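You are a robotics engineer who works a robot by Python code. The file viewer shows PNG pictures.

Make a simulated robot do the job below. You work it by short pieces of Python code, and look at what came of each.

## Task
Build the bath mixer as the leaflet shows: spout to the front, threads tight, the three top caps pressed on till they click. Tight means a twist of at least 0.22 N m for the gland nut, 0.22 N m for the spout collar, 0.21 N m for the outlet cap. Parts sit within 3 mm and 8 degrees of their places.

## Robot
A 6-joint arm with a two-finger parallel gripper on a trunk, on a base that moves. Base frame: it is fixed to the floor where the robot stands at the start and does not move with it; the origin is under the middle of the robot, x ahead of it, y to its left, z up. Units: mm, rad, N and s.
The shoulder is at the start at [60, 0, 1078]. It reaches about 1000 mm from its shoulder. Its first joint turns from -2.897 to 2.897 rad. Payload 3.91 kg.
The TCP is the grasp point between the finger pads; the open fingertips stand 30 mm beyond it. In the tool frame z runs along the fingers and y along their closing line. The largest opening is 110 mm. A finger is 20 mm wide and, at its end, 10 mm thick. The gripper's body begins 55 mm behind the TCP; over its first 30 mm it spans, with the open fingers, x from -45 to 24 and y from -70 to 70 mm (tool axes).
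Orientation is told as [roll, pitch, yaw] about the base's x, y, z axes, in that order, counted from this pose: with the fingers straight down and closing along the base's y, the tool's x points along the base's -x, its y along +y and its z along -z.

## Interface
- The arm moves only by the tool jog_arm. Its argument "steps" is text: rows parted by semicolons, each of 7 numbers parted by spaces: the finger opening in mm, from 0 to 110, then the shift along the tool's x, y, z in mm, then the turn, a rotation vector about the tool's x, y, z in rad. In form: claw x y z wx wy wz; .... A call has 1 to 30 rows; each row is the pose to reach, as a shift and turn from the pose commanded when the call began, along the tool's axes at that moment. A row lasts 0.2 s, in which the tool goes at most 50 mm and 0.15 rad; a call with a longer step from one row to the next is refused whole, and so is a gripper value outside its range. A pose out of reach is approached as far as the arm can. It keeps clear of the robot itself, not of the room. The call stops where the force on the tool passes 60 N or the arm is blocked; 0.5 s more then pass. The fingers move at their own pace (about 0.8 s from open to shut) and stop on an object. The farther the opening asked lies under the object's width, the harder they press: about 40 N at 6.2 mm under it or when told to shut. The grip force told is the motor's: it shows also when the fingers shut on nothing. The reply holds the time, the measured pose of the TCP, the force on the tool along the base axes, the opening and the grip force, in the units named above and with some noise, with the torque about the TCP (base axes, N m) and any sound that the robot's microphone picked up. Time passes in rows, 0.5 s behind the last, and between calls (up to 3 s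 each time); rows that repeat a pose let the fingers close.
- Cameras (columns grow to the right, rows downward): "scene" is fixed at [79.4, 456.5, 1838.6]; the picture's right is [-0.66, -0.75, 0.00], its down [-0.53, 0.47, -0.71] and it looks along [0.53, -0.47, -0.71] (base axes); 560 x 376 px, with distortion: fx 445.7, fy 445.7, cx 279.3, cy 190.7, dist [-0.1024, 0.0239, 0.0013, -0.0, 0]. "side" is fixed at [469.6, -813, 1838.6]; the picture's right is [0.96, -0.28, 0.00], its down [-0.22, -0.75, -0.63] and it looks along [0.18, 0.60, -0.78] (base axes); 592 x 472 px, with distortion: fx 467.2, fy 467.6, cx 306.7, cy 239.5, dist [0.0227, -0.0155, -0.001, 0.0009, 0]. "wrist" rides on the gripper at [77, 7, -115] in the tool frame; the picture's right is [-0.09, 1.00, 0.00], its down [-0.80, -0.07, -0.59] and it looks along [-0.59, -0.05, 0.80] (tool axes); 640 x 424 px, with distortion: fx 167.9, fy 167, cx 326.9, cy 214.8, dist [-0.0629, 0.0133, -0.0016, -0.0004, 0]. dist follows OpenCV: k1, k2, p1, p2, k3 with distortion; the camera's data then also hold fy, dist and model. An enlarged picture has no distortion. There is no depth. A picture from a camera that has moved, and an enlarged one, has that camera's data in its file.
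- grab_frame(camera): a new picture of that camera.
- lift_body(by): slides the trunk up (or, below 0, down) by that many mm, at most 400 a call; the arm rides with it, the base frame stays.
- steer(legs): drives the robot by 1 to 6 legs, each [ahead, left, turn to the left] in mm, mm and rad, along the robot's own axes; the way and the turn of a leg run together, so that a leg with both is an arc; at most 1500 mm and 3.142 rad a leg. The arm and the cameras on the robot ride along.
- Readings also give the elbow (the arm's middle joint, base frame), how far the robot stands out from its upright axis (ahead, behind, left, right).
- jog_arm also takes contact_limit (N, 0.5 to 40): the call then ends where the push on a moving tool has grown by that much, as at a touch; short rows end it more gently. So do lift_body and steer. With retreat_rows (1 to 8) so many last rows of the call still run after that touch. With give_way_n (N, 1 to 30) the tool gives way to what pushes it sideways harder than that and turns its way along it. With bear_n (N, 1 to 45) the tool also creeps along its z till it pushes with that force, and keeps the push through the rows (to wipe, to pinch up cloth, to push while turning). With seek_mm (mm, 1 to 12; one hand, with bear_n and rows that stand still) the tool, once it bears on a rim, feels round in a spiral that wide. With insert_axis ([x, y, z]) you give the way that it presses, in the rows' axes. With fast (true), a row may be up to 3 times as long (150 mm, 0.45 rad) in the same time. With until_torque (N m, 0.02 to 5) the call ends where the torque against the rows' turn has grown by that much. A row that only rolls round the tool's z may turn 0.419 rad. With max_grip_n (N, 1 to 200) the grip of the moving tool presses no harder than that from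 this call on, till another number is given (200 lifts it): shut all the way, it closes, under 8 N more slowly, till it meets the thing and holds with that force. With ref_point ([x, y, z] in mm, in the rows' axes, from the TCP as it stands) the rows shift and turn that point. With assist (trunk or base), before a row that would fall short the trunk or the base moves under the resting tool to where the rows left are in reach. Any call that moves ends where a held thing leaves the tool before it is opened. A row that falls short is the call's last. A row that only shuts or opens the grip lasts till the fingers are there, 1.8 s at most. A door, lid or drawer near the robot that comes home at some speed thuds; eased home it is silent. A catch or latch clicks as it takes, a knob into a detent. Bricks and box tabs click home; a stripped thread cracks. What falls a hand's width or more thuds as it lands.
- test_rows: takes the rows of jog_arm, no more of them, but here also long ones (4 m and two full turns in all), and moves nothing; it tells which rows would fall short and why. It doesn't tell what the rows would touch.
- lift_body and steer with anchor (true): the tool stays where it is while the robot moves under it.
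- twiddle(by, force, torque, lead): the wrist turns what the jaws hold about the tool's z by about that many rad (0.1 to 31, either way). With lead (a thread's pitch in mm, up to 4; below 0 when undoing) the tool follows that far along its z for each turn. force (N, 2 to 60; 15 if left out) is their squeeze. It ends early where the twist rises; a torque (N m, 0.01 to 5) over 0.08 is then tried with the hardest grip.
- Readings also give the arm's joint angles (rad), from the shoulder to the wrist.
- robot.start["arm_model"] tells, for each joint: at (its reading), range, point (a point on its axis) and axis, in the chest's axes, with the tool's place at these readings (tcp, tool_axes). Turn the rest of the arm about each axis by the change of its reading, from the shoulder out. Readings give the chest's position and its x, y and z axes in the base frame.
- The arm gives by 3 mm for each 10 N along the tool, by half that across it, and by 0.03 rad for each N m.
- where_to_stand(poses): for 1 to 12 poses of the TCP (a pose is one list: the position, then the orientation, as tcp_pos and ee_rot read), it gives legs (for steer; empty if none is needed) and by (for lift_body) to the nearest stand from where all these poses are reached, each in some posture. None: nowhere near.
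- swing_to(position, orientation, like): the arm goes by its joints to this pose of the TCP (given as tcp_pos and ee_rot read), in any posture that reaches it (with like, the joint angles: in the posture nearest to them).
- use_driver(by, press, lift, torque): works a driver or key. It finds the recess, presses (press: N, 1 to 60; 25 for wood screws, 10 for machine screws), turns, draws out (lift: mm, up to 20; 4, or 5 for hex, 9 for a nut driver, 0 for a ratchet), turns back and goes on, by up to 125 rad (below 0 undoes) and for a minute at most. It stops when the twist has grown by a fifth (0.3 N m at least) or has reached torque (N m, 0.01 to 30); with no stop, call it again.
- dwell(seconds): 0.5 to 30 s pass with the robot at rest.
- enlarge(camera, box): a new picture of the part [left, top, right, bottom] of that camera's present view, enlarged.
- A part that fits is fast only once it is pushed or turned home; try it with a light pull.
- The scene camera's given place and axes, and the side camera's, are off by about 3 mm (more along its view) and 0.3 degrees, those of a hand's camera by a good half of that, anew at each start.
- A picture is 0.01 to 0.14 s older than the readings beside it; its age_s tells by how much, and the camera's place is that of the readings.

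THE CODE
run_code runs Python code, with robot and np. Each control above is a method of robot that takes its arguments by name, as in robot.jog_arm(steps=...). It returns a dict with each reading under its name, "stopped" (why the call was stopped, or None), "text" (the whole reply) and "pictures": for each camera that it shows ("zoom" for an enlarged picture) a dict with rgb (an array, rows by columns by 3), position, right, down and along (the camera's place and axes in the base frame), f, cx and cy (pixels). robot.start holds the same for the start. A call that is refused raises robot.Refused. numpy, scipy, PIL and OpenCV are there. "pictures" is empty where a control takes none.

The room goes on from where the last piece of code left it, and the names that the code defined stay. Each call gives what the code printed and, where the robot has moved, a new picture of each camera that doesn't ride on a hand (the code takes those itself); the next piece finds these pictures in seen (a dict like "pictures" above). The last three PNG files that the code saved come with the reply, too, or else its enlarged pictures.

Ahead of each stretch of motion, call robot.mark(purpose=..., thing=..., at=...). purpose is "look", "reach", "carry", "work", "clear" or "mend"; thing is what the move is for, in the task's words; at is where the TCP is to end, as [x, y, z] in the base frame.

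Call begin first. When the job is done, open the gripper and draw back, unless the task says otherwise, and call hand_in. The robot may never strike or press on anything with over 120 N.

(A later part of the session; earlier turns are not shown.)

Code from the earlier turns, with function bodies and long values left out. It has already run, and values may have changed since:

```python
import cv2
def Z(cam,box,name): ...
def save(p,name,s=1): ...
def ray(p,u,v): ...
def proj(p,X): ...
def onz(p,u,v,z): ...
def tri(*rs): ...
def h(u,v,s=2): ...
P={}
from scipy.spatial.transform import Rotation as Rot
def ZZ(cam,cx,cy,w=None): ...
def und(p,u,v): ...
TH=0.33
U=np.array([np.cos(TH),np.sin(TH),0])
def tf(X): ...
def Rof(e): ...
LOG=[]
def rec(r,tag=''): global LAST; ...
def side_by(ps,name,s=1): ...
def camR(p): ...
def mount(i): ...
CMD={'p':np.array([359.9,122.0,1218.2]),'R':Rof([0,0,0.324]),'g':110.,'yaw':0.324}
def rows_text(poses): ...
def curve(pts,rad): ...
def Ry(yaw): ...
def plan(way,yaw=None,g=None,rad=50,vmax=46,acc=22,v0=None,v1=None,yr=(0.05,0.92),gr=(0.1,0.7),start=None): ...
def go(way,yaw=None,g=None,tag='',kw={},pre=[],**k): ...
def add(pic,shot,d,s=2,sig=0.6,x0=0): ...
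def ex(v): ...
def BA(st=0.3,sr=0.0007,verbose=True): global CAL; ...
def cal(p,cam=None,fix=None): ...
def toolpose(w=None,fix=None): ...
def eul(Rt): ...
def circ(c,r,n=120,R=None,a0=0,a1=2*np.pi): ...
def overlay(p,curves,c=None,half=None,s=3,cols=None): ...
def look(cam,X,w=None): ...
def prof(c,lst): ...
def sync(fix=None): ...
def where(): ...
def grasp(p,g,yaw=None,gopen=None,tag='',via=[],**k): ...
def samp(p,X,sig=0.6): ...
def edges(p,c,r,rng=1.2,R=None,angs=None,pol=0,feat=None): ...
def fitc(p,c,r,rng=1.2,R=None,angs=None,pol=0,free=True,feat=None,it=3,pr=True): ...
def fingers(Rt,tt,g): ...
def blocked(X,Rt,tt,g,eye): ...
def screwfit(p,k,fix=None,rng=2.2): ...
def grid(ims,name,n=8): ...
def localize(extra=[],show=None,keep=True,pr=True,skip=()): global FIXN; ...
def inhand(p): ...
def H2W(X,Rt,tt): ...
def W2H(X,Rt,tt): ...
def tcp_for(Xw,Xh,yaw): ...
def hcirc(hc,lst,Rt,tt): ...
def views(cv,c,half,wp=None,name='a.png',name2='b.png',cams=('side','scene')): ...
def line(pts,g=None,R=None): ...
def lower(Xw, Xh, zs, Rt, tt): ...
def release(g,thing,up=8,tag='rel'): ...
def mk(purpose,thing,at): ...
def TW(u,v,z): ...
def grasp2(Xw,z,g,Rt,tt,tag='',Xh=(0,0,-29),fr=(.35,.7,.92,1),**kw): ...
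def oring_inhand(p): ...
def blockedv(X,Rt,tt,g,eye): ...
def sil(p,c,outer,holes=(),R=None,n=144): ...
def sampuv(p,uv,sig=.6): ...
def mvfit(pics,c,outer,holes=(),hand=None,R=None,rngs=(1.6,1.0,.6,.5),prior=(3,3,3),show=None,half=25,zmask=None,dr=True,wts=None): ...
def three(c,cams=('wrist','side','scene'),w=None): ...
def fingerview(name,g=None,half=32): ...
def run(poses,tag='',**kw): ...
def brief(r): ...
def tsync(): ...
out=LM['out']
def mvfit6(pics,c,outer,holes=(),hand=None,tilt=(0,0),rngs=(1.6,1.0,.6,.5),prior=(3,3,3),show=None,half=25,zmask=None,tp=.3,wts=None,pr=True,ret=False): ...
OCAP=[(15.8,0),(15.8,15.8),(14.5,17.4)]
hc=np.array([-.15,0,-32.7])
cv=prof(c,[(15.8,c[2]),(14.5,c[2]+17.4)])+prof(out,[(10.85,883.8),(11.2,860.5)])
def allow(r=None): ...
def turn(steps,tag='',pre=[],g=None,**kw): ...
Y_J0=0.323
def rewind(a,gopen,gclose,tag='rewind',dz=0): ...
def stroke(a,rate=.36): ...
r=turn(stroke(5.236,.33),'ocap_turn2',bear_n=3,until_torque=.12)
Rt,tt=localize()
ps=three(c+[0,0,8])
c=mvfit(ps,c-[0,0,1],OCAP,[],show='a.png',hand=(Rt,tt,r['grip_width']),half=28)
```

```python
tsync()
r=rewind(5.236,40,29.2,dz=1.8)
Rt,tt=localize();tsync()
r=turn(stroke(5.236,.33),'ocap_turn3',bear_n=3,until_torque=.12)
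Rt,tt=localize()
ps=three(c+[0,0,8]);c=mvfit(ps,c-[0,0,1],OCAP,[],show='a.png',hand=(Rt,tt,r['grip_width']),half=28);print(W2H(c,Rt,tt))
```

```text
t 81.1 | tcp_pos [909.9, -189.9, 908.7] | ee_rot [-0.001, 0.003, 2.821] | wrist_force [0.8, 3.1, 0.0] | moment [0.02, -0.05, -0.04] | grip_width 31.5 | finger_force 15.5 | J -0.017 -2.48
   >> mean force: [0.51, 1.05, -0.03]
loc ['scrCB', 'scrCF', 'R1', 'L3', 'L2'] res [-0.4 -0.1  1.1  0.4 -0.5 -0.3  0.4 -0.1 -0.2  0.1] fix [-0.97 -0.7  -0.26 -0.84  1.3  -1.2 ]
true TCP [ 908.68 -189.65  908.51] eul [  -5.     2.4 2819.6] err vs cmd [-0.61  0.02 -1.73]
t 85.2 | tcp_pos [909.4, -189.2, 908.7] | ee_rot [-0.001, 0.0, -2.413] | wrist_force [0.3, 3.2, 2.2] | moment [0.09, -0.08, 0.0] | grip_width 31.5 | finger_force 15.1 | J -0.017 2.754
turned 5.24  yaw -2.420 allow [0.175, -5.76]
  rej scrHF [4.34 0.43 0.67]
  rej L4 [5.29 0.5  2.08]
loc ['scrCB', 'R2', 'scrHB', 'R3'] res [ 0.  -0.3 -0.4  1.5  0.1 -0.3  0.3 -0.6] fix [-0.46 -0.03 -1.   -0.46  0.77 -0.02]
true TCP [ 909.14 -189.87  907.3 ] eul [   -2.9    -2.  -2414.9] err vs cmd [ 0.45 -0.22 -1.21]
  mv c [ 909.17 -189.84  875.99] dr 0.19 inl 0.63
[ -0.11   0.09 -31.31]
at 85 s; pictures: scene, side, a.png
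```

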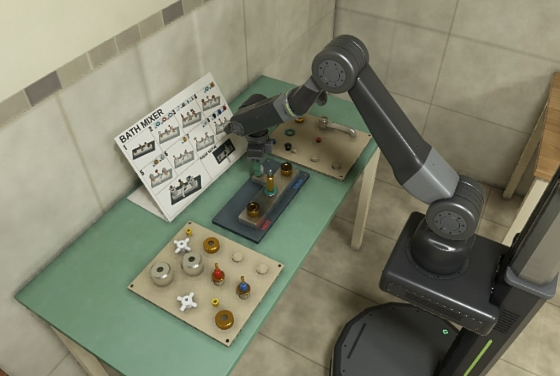

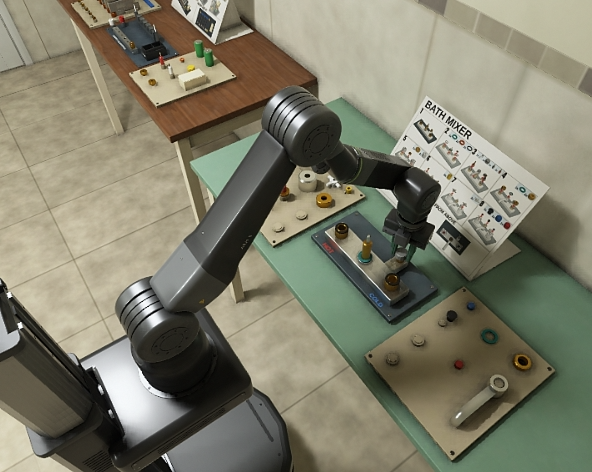

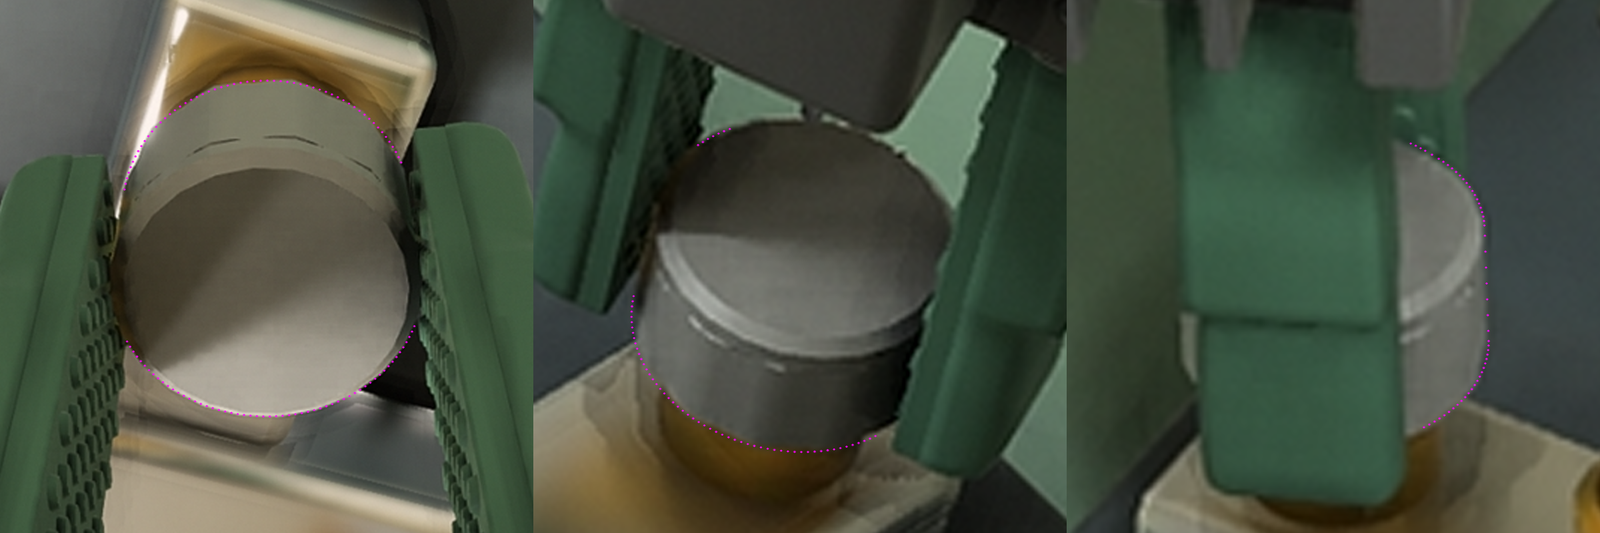

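```python
tsync()
r=rewind(5.236,40,29.2,dz=1.7)
Rt,tt=localize();tsync()
r=turn(stroke(5.236,.28),'ocap_turn4',bear_n=3,until_torque=.12)
Rt,tt=localize()
ps=three(c+[0,0,8]);c=mvfit(ps,c-[0,0,1],OCAP,[],show='a.png',hand=(Rt,tt,r['grip_width']),half=28);print(W2H(c,Rt,tt))
```

```text
t 90.0 | tcp_pos [909.6, -189.2, 908.2] | ee_rot [0.0, -0.005, 2.818] | wrist_force [0.9, 3.3, -0.6] | moment [0.02, -0.02, -0.05] | grip_width 31.6 | finger_force 15.7 | J -0.016 -2.48
   >> mean force: [-0.08, 0.65, 0.15]
loc ['scrCB', 'scrCF', 'R1', 'L3', 'L2'] res [-0.1 -0.2  1.2  0.9 -0.9 -0.6  0.  -0.2  0.   0.1] fix [-1.   -1.62  0.1   0.48 -1.38  0.33]
true TCP [ 909.14 -189.69  906.67] eul [  -0.2   -5.7 2818.2] err vs cmd [ 0.    0.19 -2.33]
t 94.5 | tcp_pos [909.0, -189.2, 906.5] | ee_rot [0.002, 0.002, -2.416] | wrist_force [1.2, 3.1, 3.7] | moment [0.09, 0.07, 0.04] | grip_width 31.6 | finger_force 15.0 | J -0.017 2.758
turned 5.24  yaw -2.420 allow [0.175, -5.76]
  rej scrHF [4.15 0.42 0.7 ]
  rej L4 [5.17 0.52 1.84]
loc ['scrCB', 'R2', 'scrHB', 'R3'] res [ 0.3 -0.5 -0.4  1.4  0.  -0.1  0.2 -0.4] fix [-0.17 -1.76  0.04 -1.17  1.77  0.66]
true TCP [ 909.24 -189.72  905.52] eul [   -1.4    -0.7 -2415.1] err vs cmd [ 0.1  -0.03 -1.14]
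  mv c [ 909.17 -189.83  874.77] dr 0.18 inl 0.67
[  0.1    0.08 -30.76]
at 94 s; pictures: scene, side, a.png
```

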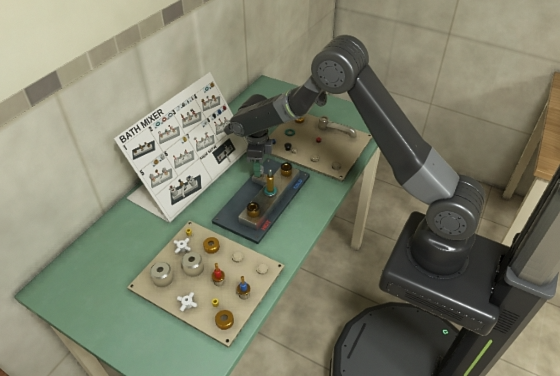

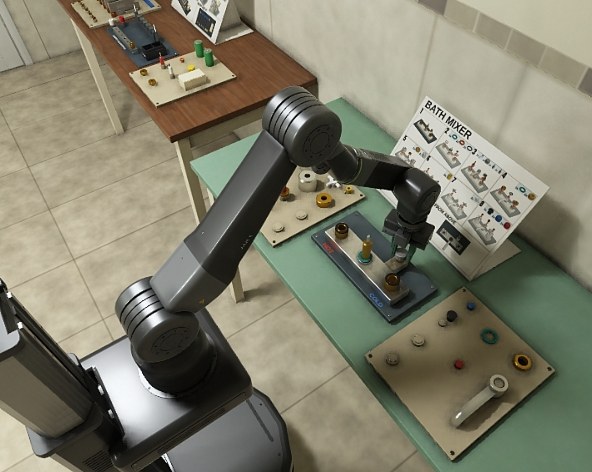

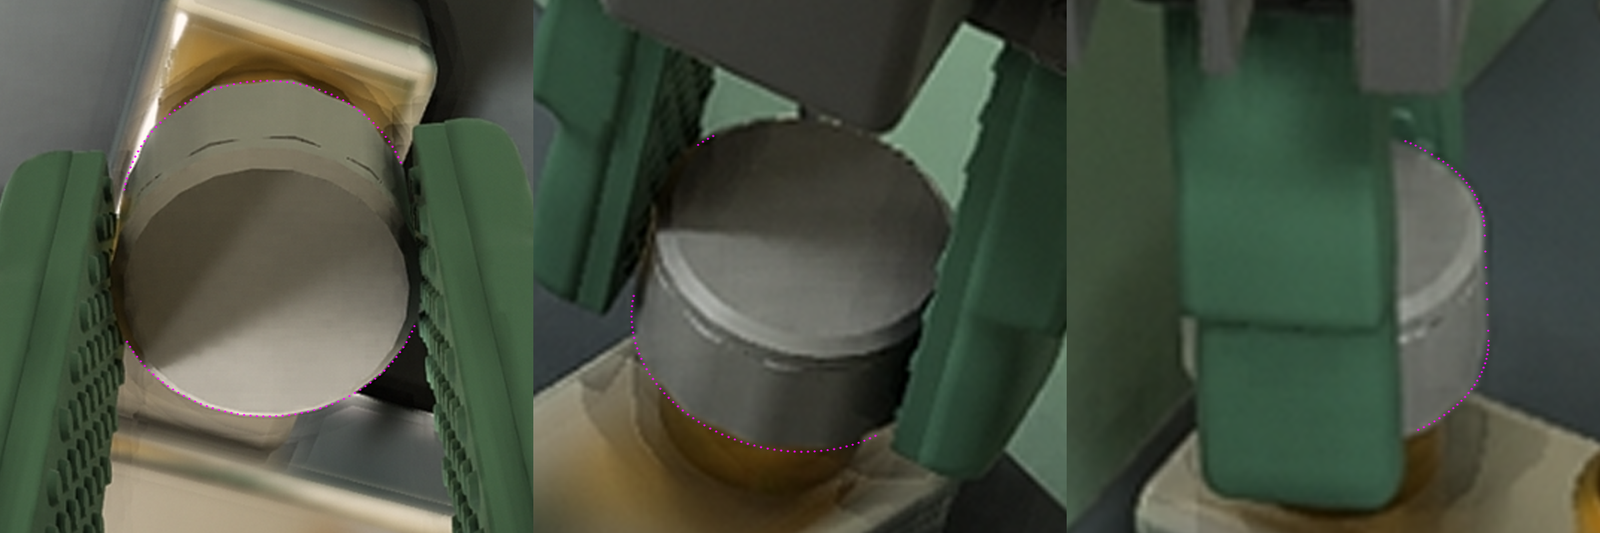

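```python
tsync()
r=rewind(5.236,40,29.2,dz=2.5)
Rt,tt=localize(pr=False);tsync()
r=turn(stroke(5.236,.25),'ocap_turn5',bear_n=3,until_torque=.12)
Rt,tt=localize()
ps=three(c+[0,0,8]);c=mvfit(ps,c-[0,0,1],OCAP,[],show='a.png',hand=(Rt,tt,r['grip_width']),half=28);print(W2H(c,Rt,tt))
```

```text
t 100.3 | tcp_pos [910.1, -188.8, 907.0] | ee_rot [-0.002, -0.005, 2.821] | wrist_force [-0.6, 2.2, 0.3] | moment [-0.08, -0.01, 0.01] | grip_width 31.6 | finger_force 11.9 | J -0.017 -2.482
   >> mean force: [0.05, 0.77, -0.14]
t 104.5 | tcp_pos [910.4, -189.7, 906.1] | ee_rot [-0.002, -0.004, -1.239] | wrist_force [0.7, -2.3, 0.1] | moment [-0.02, 0.01, -0.04] | grip_width 31.3 | finger_force 13.4 | J -0.019 1.585
   >> stopped in row 19: the torque grew by the amount asked; the commanded pose is now the measured one
turned 4.05  yaw -1.239 allow [1.396, -4.538]
loc [] res [] fix [0. 0. 0. 0. 0. 0.]
true TCP [ 910.47 -190.63  905.12] eul [   -2.3    -5.  -1240.3] err vs cmd [ 1.71 -1.04 -1.23]
  mv c [ 910.07 -189.83  872.83] dr 0.11 inl 0.46
[ -1.05  -0.04 -32.28]
at 105 s; pictures: scene, side, a.png
```

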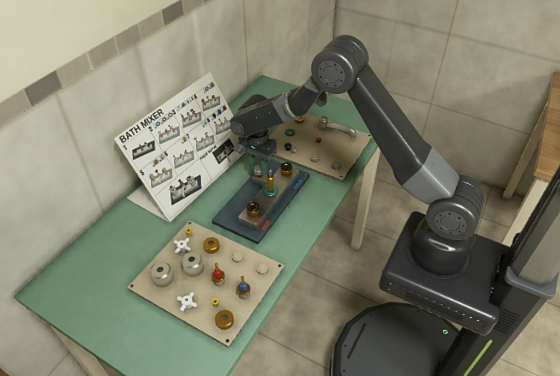

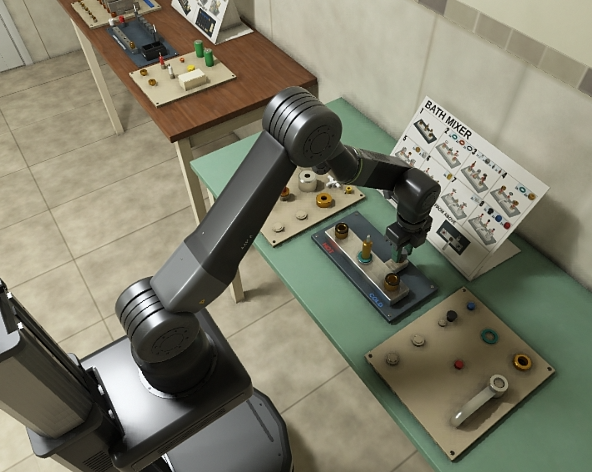

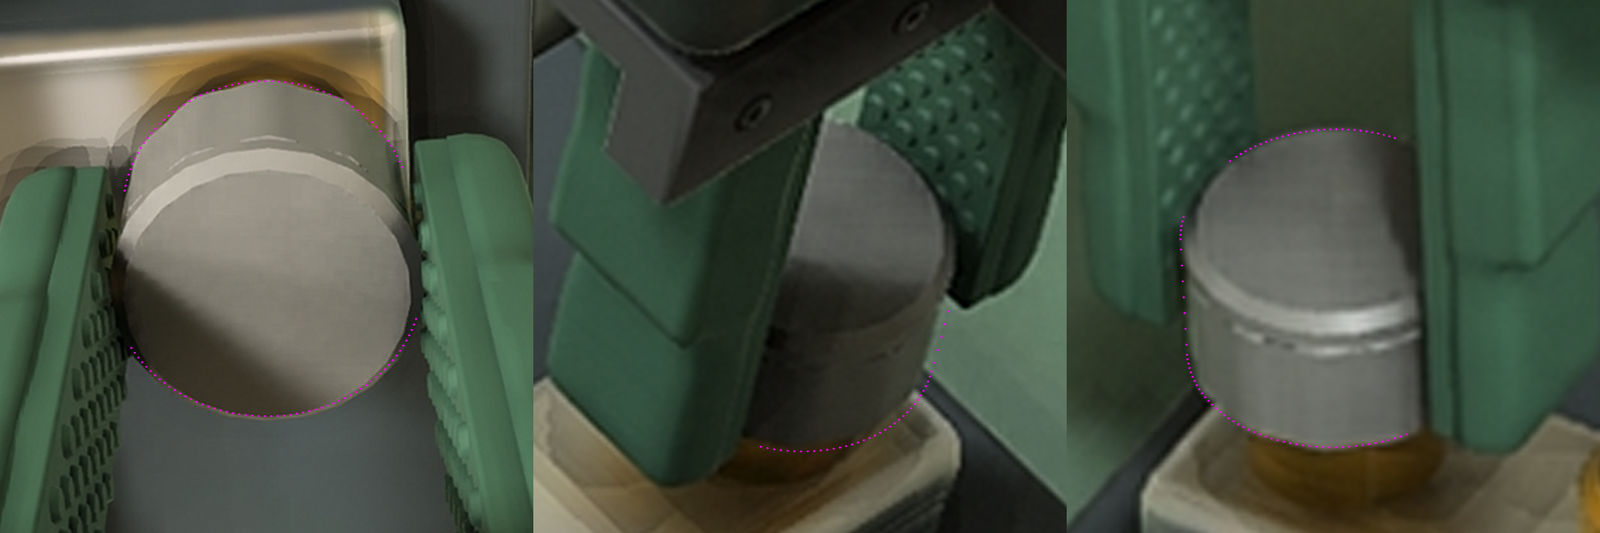

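```python
def meas_R():
    Rt,tt=toolpose(fix=CAL['shot'].get(len(LOG)-1));return Rot.from_matrix([Rt,Rt,Rof(LAST['ee_rot'])]).mean().as_matrix()
def twist(steps,tag='',g=None,**kw):
    a=np.cumsum(steps);y0=CMD['yaw'];Rc=CMD['R'];p=CMD['p'].copy();j0=LAST['joint angles'][-1]
    ps=[] if g is None else [(g,p,Rc)]
    ps+=[(CMD['g'] if g is None else g,p,Rc@ex([0,0,x])) for x in a]
    r=run(ps,tag,**kw);CMD['yaw']=y0-a[-1]
    if r['stopped']:
        CMD['R']=meas_R();y=eul(CMD['R'])[2];yj=Y_J0-(r['joint angles'][0]+r['joint angles'][-1])
        CMD['yaw']=y+2*np.pi*round((yj-y)/(2*np.pi))
    print('J7 moved %.3f  yaw %.3f'%(r['joint angles'][-1]-j0,CMD['yaw']),'allow',allow(r))
    return r
CMD['R']=meas_R();tsync()
P['cap0']=ZZ('wrist',327,195,107)
r=twist([.008]*20,'ocap_tight',g=27.3,until_torque=.3)
P['cap1']=ZZ('wrist',327,195,107)
side_by([P['cap0'],P['cap1']],'a.png',1.25)
```

```text
t 109.7 | tcp_pos [910.2, -189.5, 906.2] | ee_rot [0.001, -0.009, -1.391] | wrist_force [-0.8, -3.4, -0.3] | moment [0.02, -0.18, 0.05] | grip_width 30.7 | finger_force 22.6 | J -0.019 1.742
J7 moved 0.157  yaw -1.399 allow [1.222, -4.712]
at 110 s; pictures: scene, side, a.png
```

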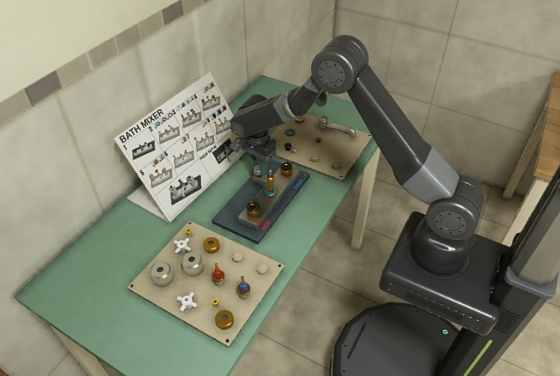

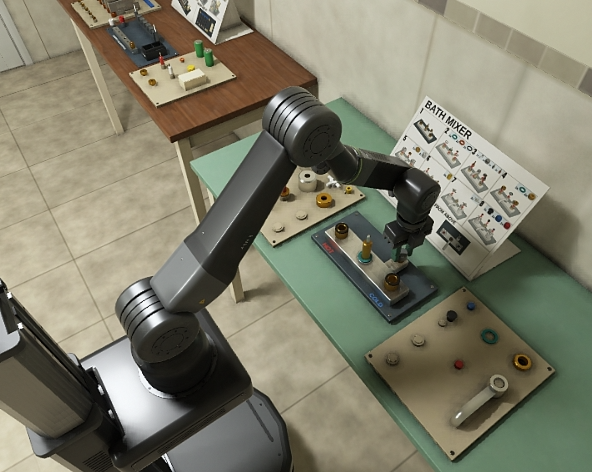

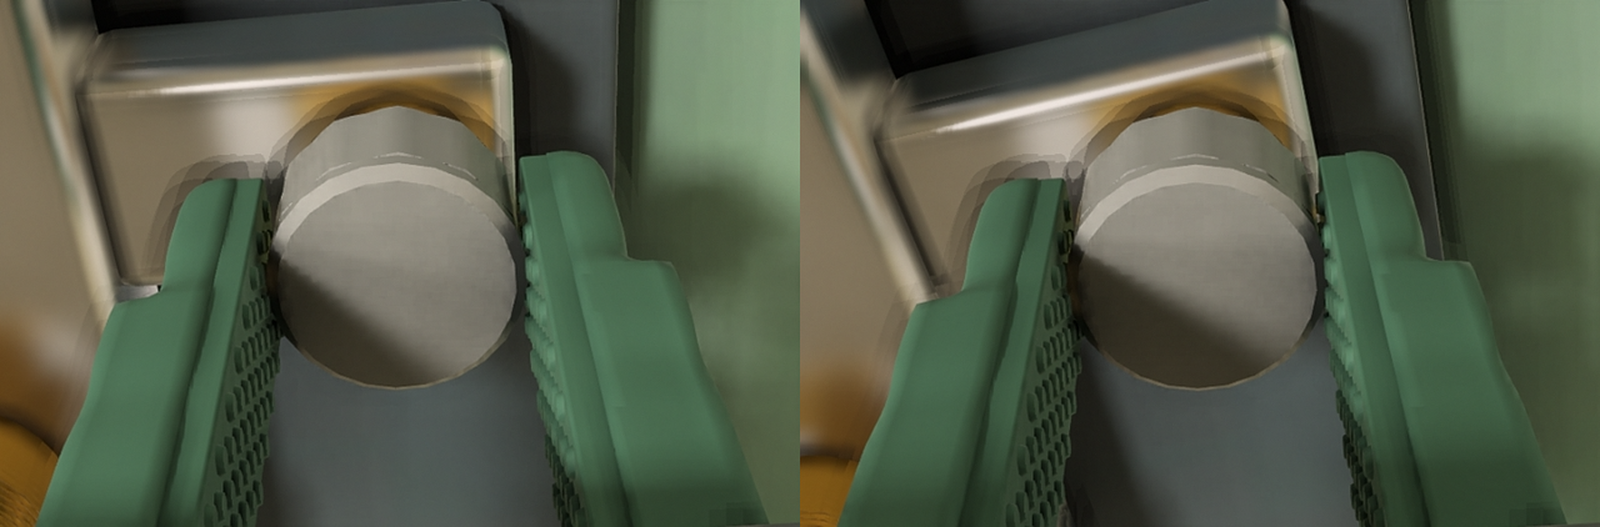

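```python
r=twist([.03]*24,'ocap_tight2',until_torque=.27)
P['cap2']=ZZ('wrist',327,195,107)
side_by([P['cap1'],P['cap2']],'a.png',1.25)
```

```text
t 113.3 | tcp_pos [910.0, -189.2, 906.2] | ee_rot [-0.002, -0.004, -1.619] | wrist_force [-0.1, 0.4, -0.2] | moment [-0.08, 0.22, 0.06] | grip_width 30.6 | finger_force 22.0 | J -0.017 1.962
   >> stopped in row 8: the torque grew by the amount asked; the commanded pose is now the measured one
J7 moved 0.220  yaw -1.619 allow [1.047, -4.887]
at 113 s; pictures: scene, side, a.png
```

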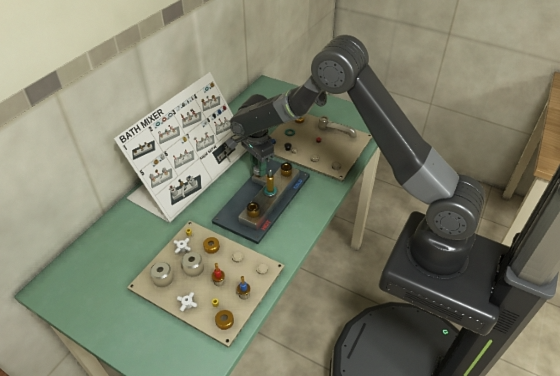

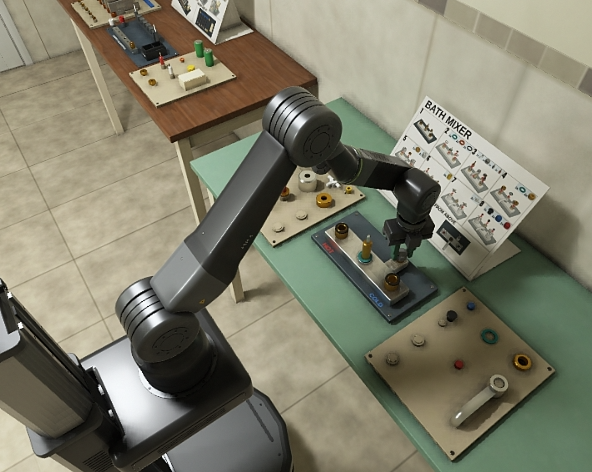

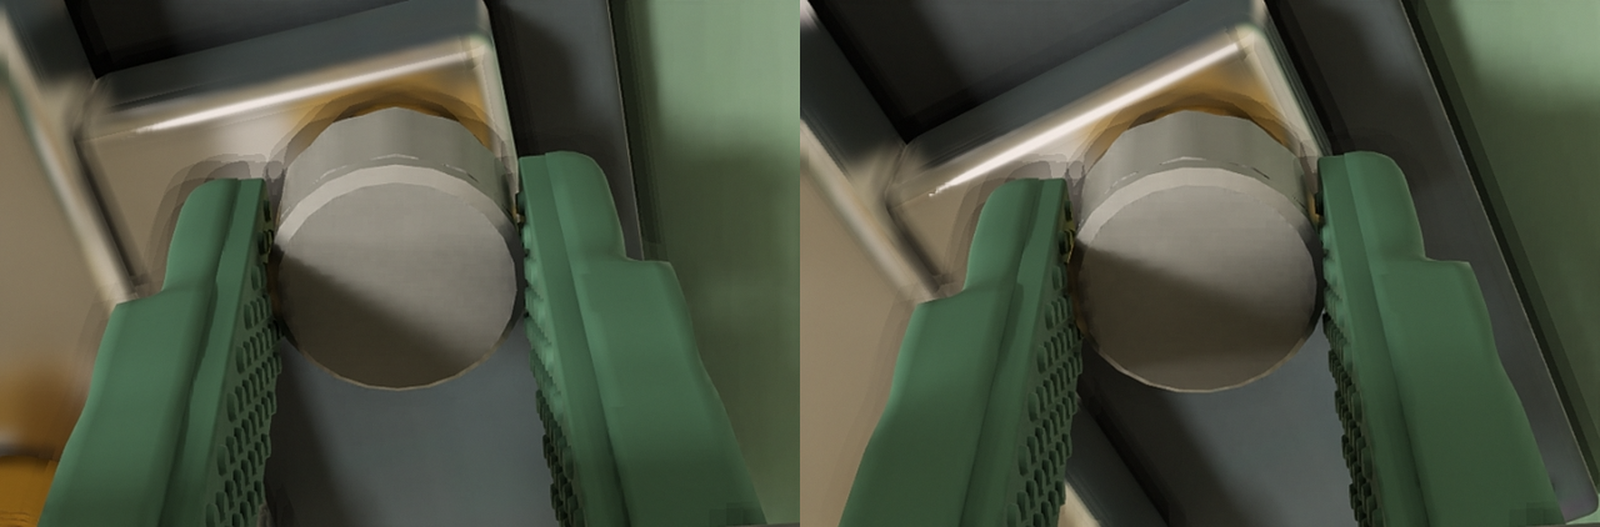

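```python
tsync()
r=twist([.02]*14,'ocap_tight3',until_torque=.31)
P['cap3']=ZZ('wrist',327,195,107)
side_by([P['cap2'],P['cap3']],'a.png',1.25)
print(r['text'])
```

```text
t 114.2 | tcp_pos [910.0, -189.2, 906.2] | ee_rot [0.001, -0.004, -1.629] | wrist_force [0.9, 0.5, 0.7] | moment [-0.05, -0.02, -0.17] | grip_width 30.6 | finger_force 22.0 | J -0.019 1.974
   >> stopped in row 3: the torque grew by the amount asked; the commanded pose is now the measured one
J7 moved 0.012  yaw -1.629 allow [1.047, -4.887]
t: 114.2
tcp_pos: [910.0, -189.2, 906.2]
ee_rot: [0.001, -0.004, -1.629]
wrist_force: [0.9, 0.5, 0.7]
moment: [-0.05, -0.02, -0.17]
grip_width: 30.6
finger_force: 22.0
joint angles: [-0.019, 0.972, 0.0, 1.218, -0.003, 0.951, 1.974]
elbow: [636.2, -217.3, 1363.6]
joints allow a turn about the tool's z of: [1.047, -4.887]
trunk travel left (down, up): [-493.0, 47.0]
robot x, y, heading: [268.7, -346.4, 0.323]
stands out: [716.0, 280.0, 280.0, 280.0]
chest position: [273.4, -346.0, 1078.3]
chest axes: [[0.9479, 0.3185, -0.002], [-0.3185, 0.9479, 0.0002], [0.0019, 0.0005, 1.0]]
stopped in row 3: the torque grew by the amount asked; the commanded pose is now the measured one
at 114 s; pictures: scene, side, a.png
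```

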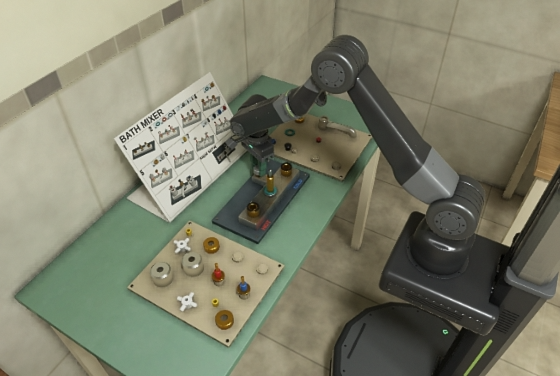

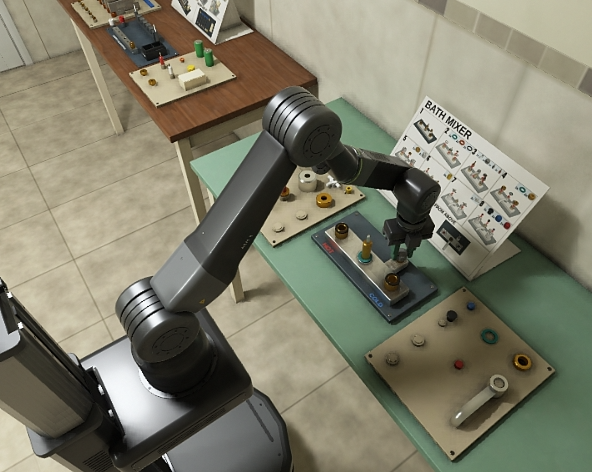

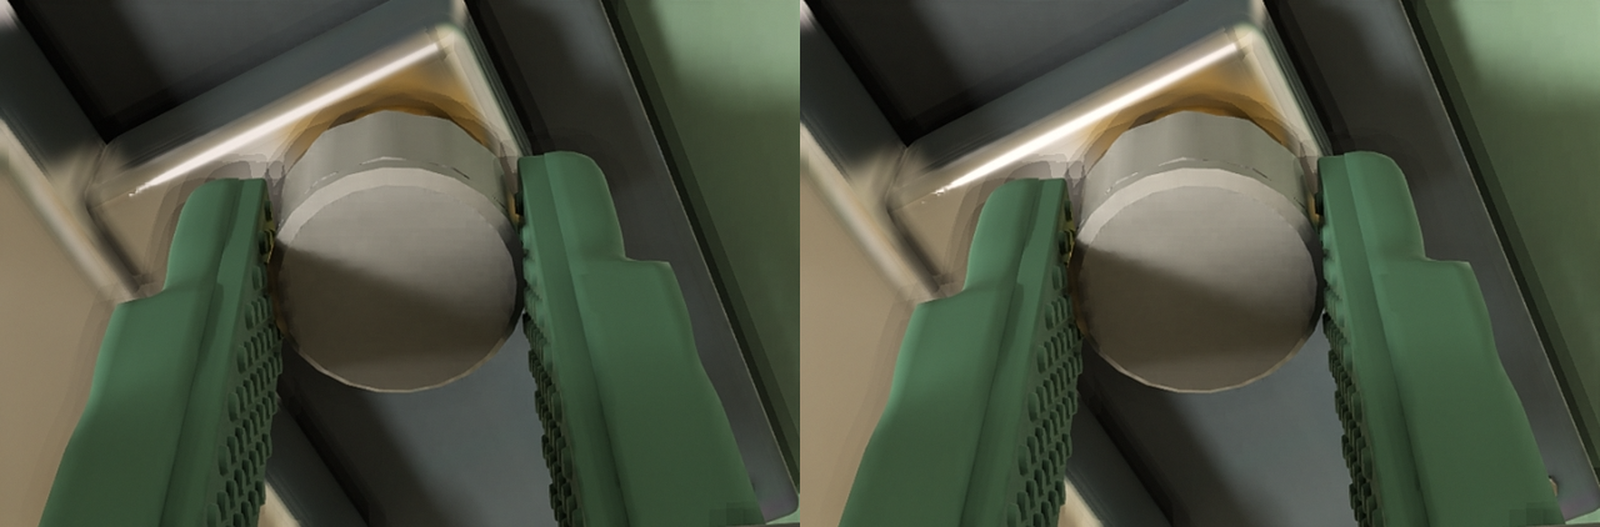

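```python
CMD['R']=meas_R();tsync()
release(46,'outlet cap',up=8)
Rt,tt=localize()
sp=np.array([974.2,-556.0,831.7])
def ortho(p,c,half_u,half_v,z,s=4,yaw=None):
    yaw=TH if yaw is None else yaw
    u=np.array([np.cos(yaw),np.sin(yaw),0]);v=np.array([-np.sin(yaw),np.cos(yaw),0])
    a=np.arange(half_u,-half_u,-1/s);b=np.arange(half_v,-half_v,-1/s)
    X=np.array([c[0],c[1],z])+a[:,None,None]*u+b[None,:,None]*v
    uv=proj(cal(p),X).astype(np.float32)
    return cv2.remap(p['rgb'],uv[...,0],uv[...,1],cv2.INTER_CUBIC)
ps=[look('side',sp-U*55+[0,0,20],110),look('scene',sp-U*55+[0,0,20])]
ims=[]
for p in ps:
    im=ortho(p,sp-U*55,100,45,853).copy();cv2.line(im,(180,0),(180,800),(255,0,255),1);ims.append(im)
side_by(ims,'a.png',1.2)
side_by(ps,'b.png',1.4)
```

```text
t 115.7 | tcp_pos [910.5, -188.5, 912.3] | ee_rot [0.0, -0.004, -1.629] | wrist_force [0.0, -0.2, -0.1] | moment [0.0, -0.02, 0.0] | grip_width 45.6 | finger_force 0.0 | J -0.019 1.972
  rej scrHF [4.32 0.57 0.18]
loc [] res [] fix [0. 0. 0. 0. 0. 0.]
true TCP [ 908.62 -188.32  913.43] eul [   -2.     -2.5 -1628.8] err vs cmd [ 0.25  1.66 -0.76]
at 116 s; pictures: scene, side, a.png, b.png
```

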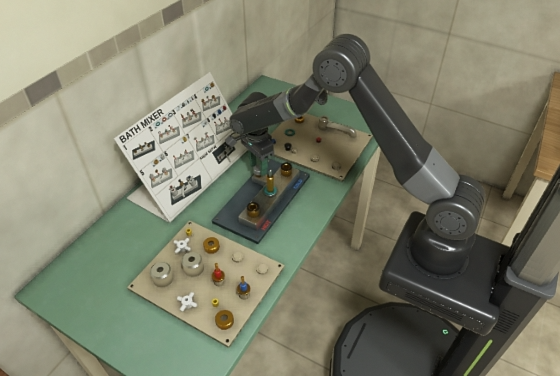

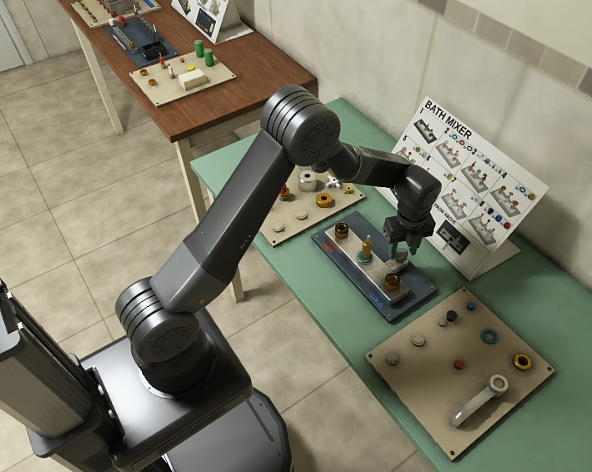

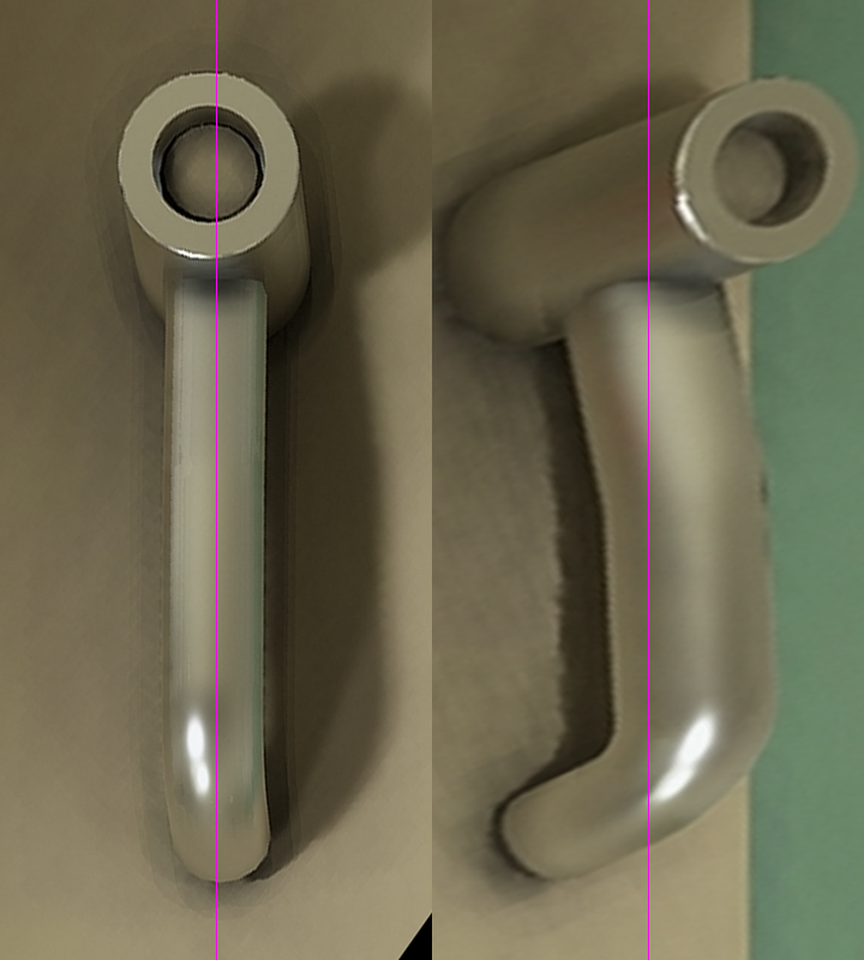

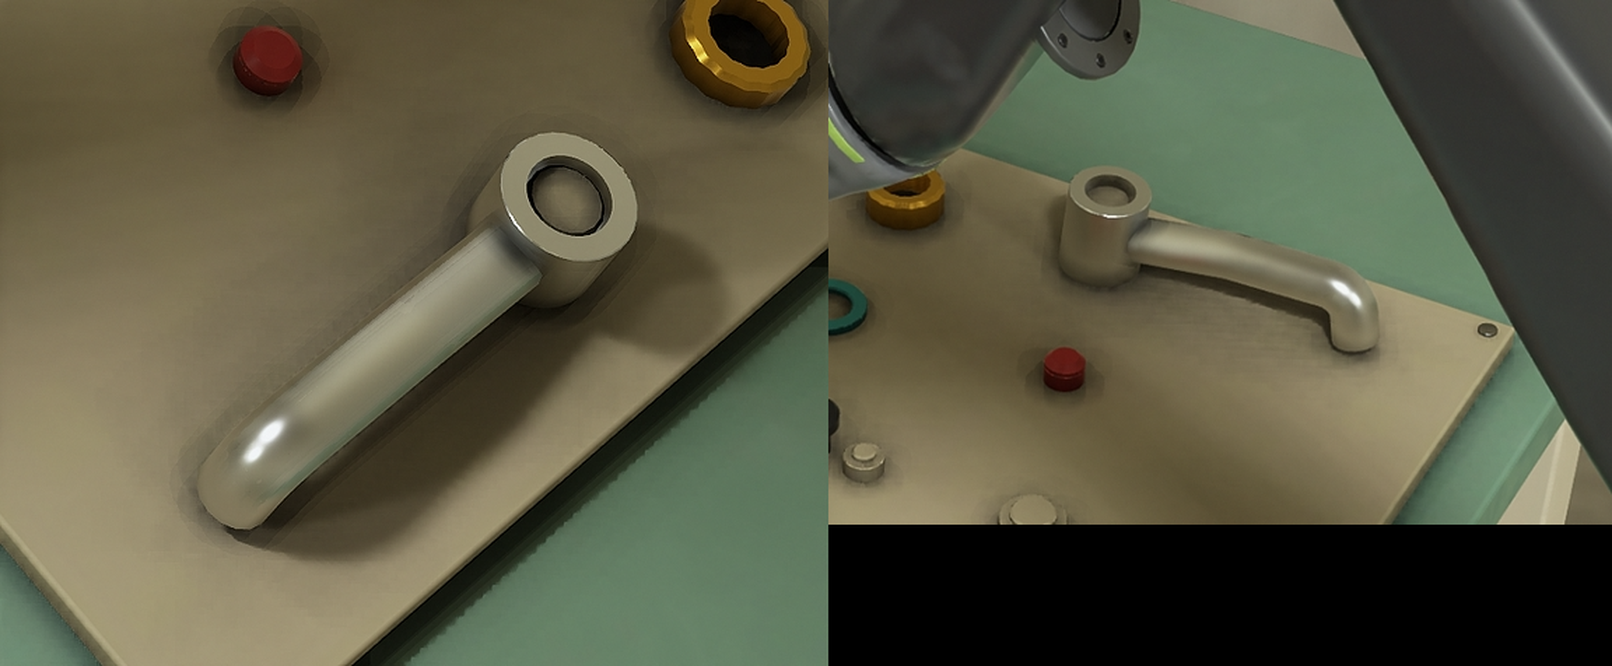

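```python
HUB=[(18.4,0.4),(18.4,40.6),(18,41)];HUBH=[[(11.65,41)]]
CMD['p']=np.array([909.5,-189.0,913.2])
mk('reach','spout',[sp[0],sp[1],867.5])
p=CMD['p']
r=go([[p[0],p[1],945],[sp[0],sp[1],950],[sp[0],sp[1],905]],yaw=0.329,g=50,rad=[18,35],v1=8,yr=(.03,.93),tag='hov_spout')
Rt,tt=localize()
ps=three(sp+[0,0,30]);c=mvfit(ps,sp,HUB,HUBH,show='a.png',hand=(Rt,tt,50),half=34,zmask=lambda X:X[:,2]>30)
cT=c
fingerview('b.png',half=36)
```

```text
rows 18
t 119.9 | tcp_pos [976.0, -555.9, 904.4] | ee_rot [0.0, -0.003, 0.337] | wrist_force [0.3, -0.2, -0.1] | moment [0.0, -0.02, -0.01] | grip_width 49.5 | finger_force 0.0 | J 0.571 -0.585
loc ['scrCF', 'scrCB'] res [ 0.3  0.  -0.6 -0. ] fix [-0.54 -0.36  1.04  7.39 -0.05  1.81]
true TCP [ 975.31 -557.24  905.44] eul [  2.3   2.7 335. ] err vs cmd [ 1.11 -1.24  0.44]
  mv c [ 974.42 -556.48  830.99] dr 0.16 inl 0.43
at 120 s; pictures: scene, side, a.png, b.png
```

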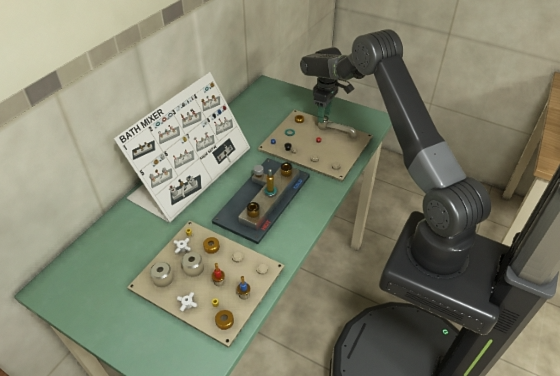

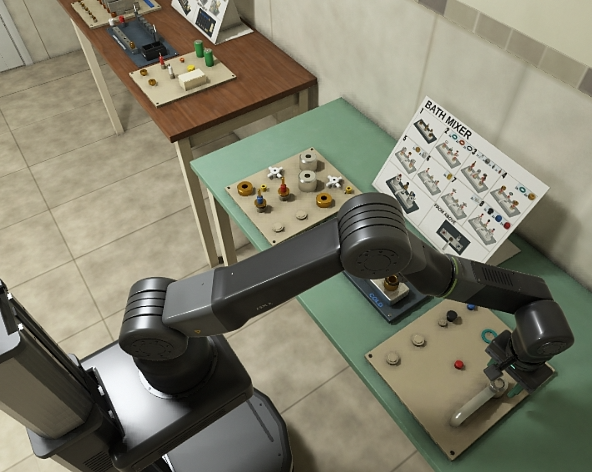

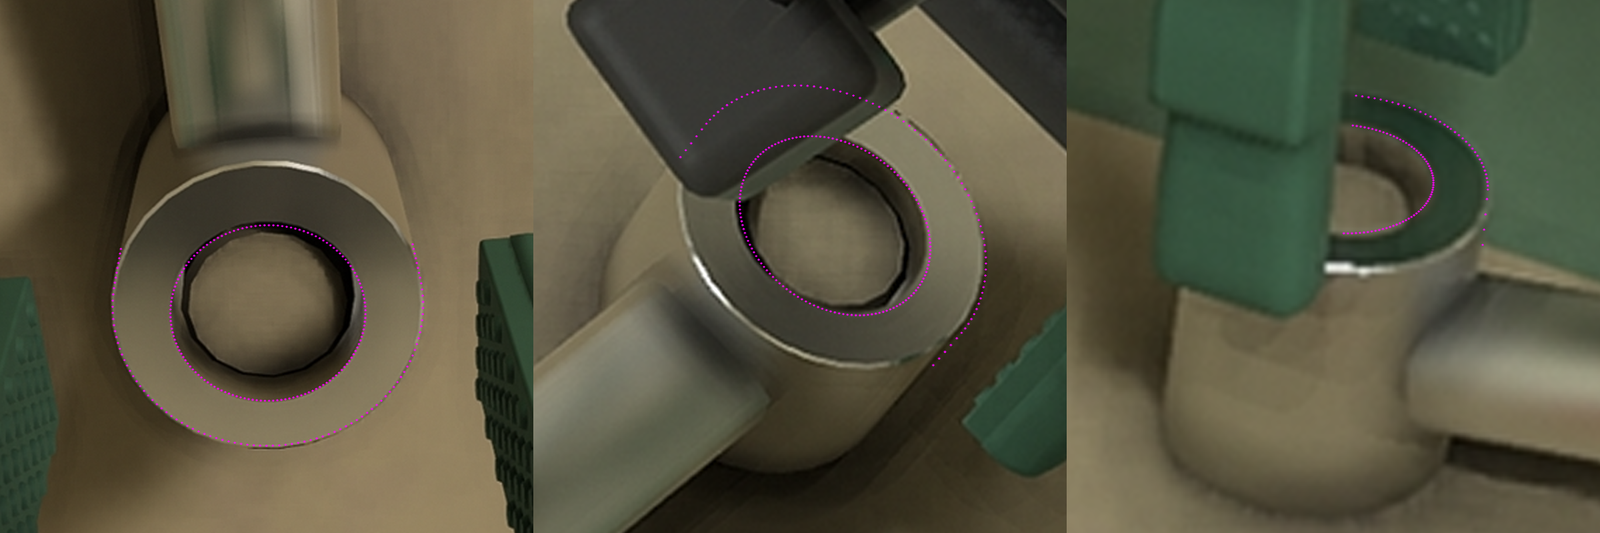

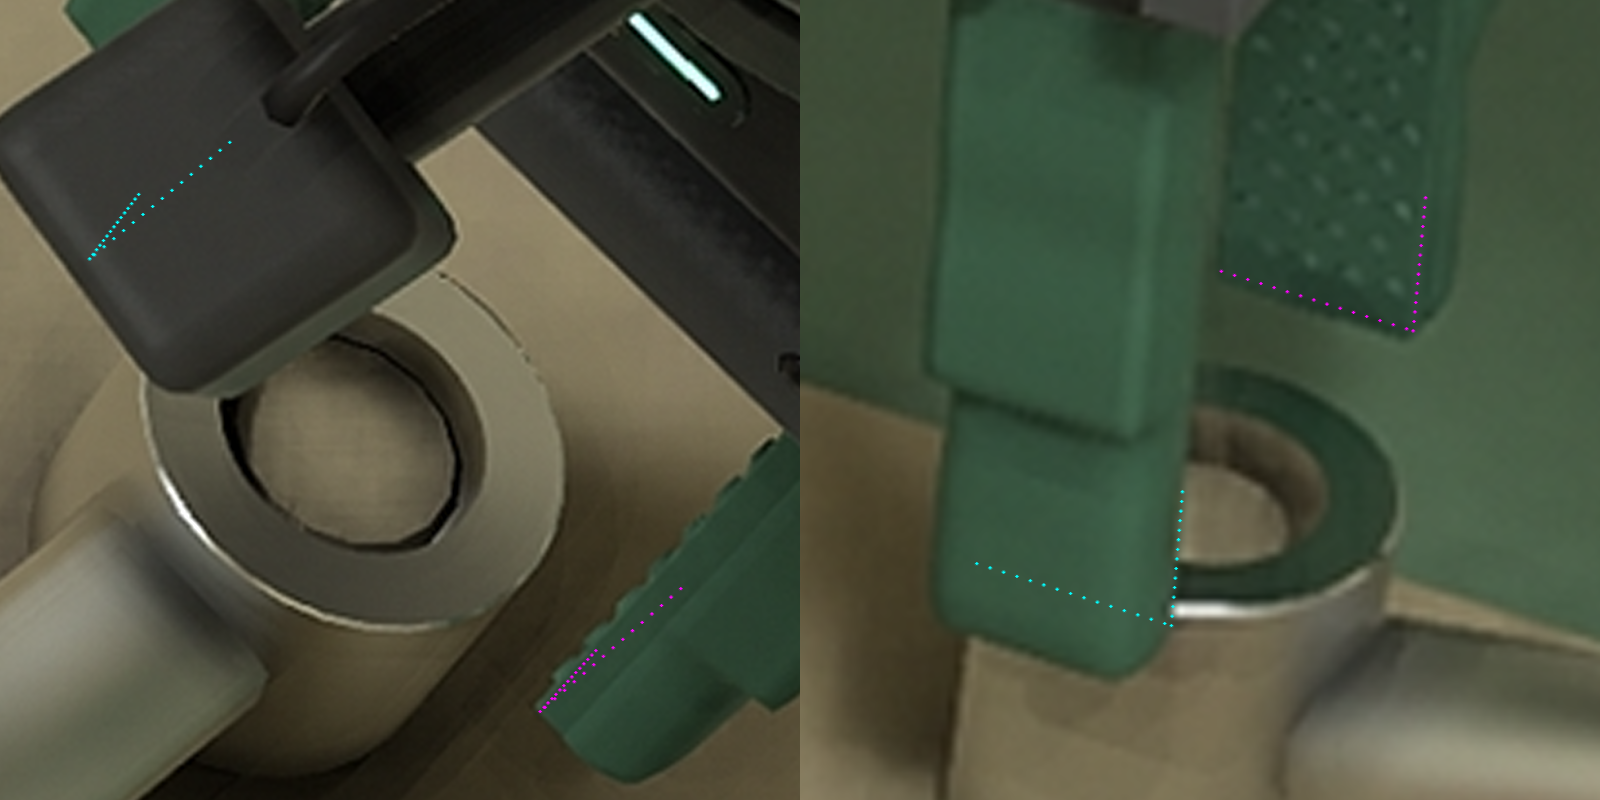

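```python
tsync();cT=np.array([974.4,-556.4,831.7])
r=grasp2(cT,867.2,30,Rt,tt,'grasp_spout',fr=(.15,.4,.65,.85,.96,1,1))
Rt,tt=localize()
HUB=[(18.5,0.4),(18.5,40.1),(18.1,40.5)];HUBH=[[(11.7,40.5)]]
ps=three(cT+[0,0,30]);c6,t6=mvfit6(ps,cT,HUB,HUBH,show='a.png',hand=(Rt,tt,r['grip_width']),half=34,tp=.01,zmask=lambda X:X[:,2]>30);hc=W2H(c6,Rt,tt);print(hc)
P['sp0']=ZZ('wrist',327,130,320);save(P['sp0'],'b.png',1.5)
```

```text
xy corr [-0.82  0.81]
t 122.0 | tcp_pos [977.0, -555.7, 865.6] | ee_rot [0.002, -0.003, 0.337] | wrist_force [0.2, 0.4, 0.1] | moment [0.03, -0.05, -0.02] | grip_width 37.1 | finger_force 28.1 | J 0.569 -0.585
   >> mean force: [0.33, 0.31, 0.33]
loc ['scrCB'] res [-0.  -0.1] fix [-0.24 -0.15 -0.44  0.61 -0.4  -0.81]
true TCP [ 975.2  -554.8   865.36] eul [  1.2  -6.3 336.4] err vs cmd [ 0.7   1.64 -1.84]
  mv6 c [ 974.73 -555.56  832.53] tilt about U,V deg [-1.  -1.4] inl 0.50 score 0.459
[ -0.9   -0.61 -32.83]
at 122 s; pictures: scene, side, a.png, b.png
```

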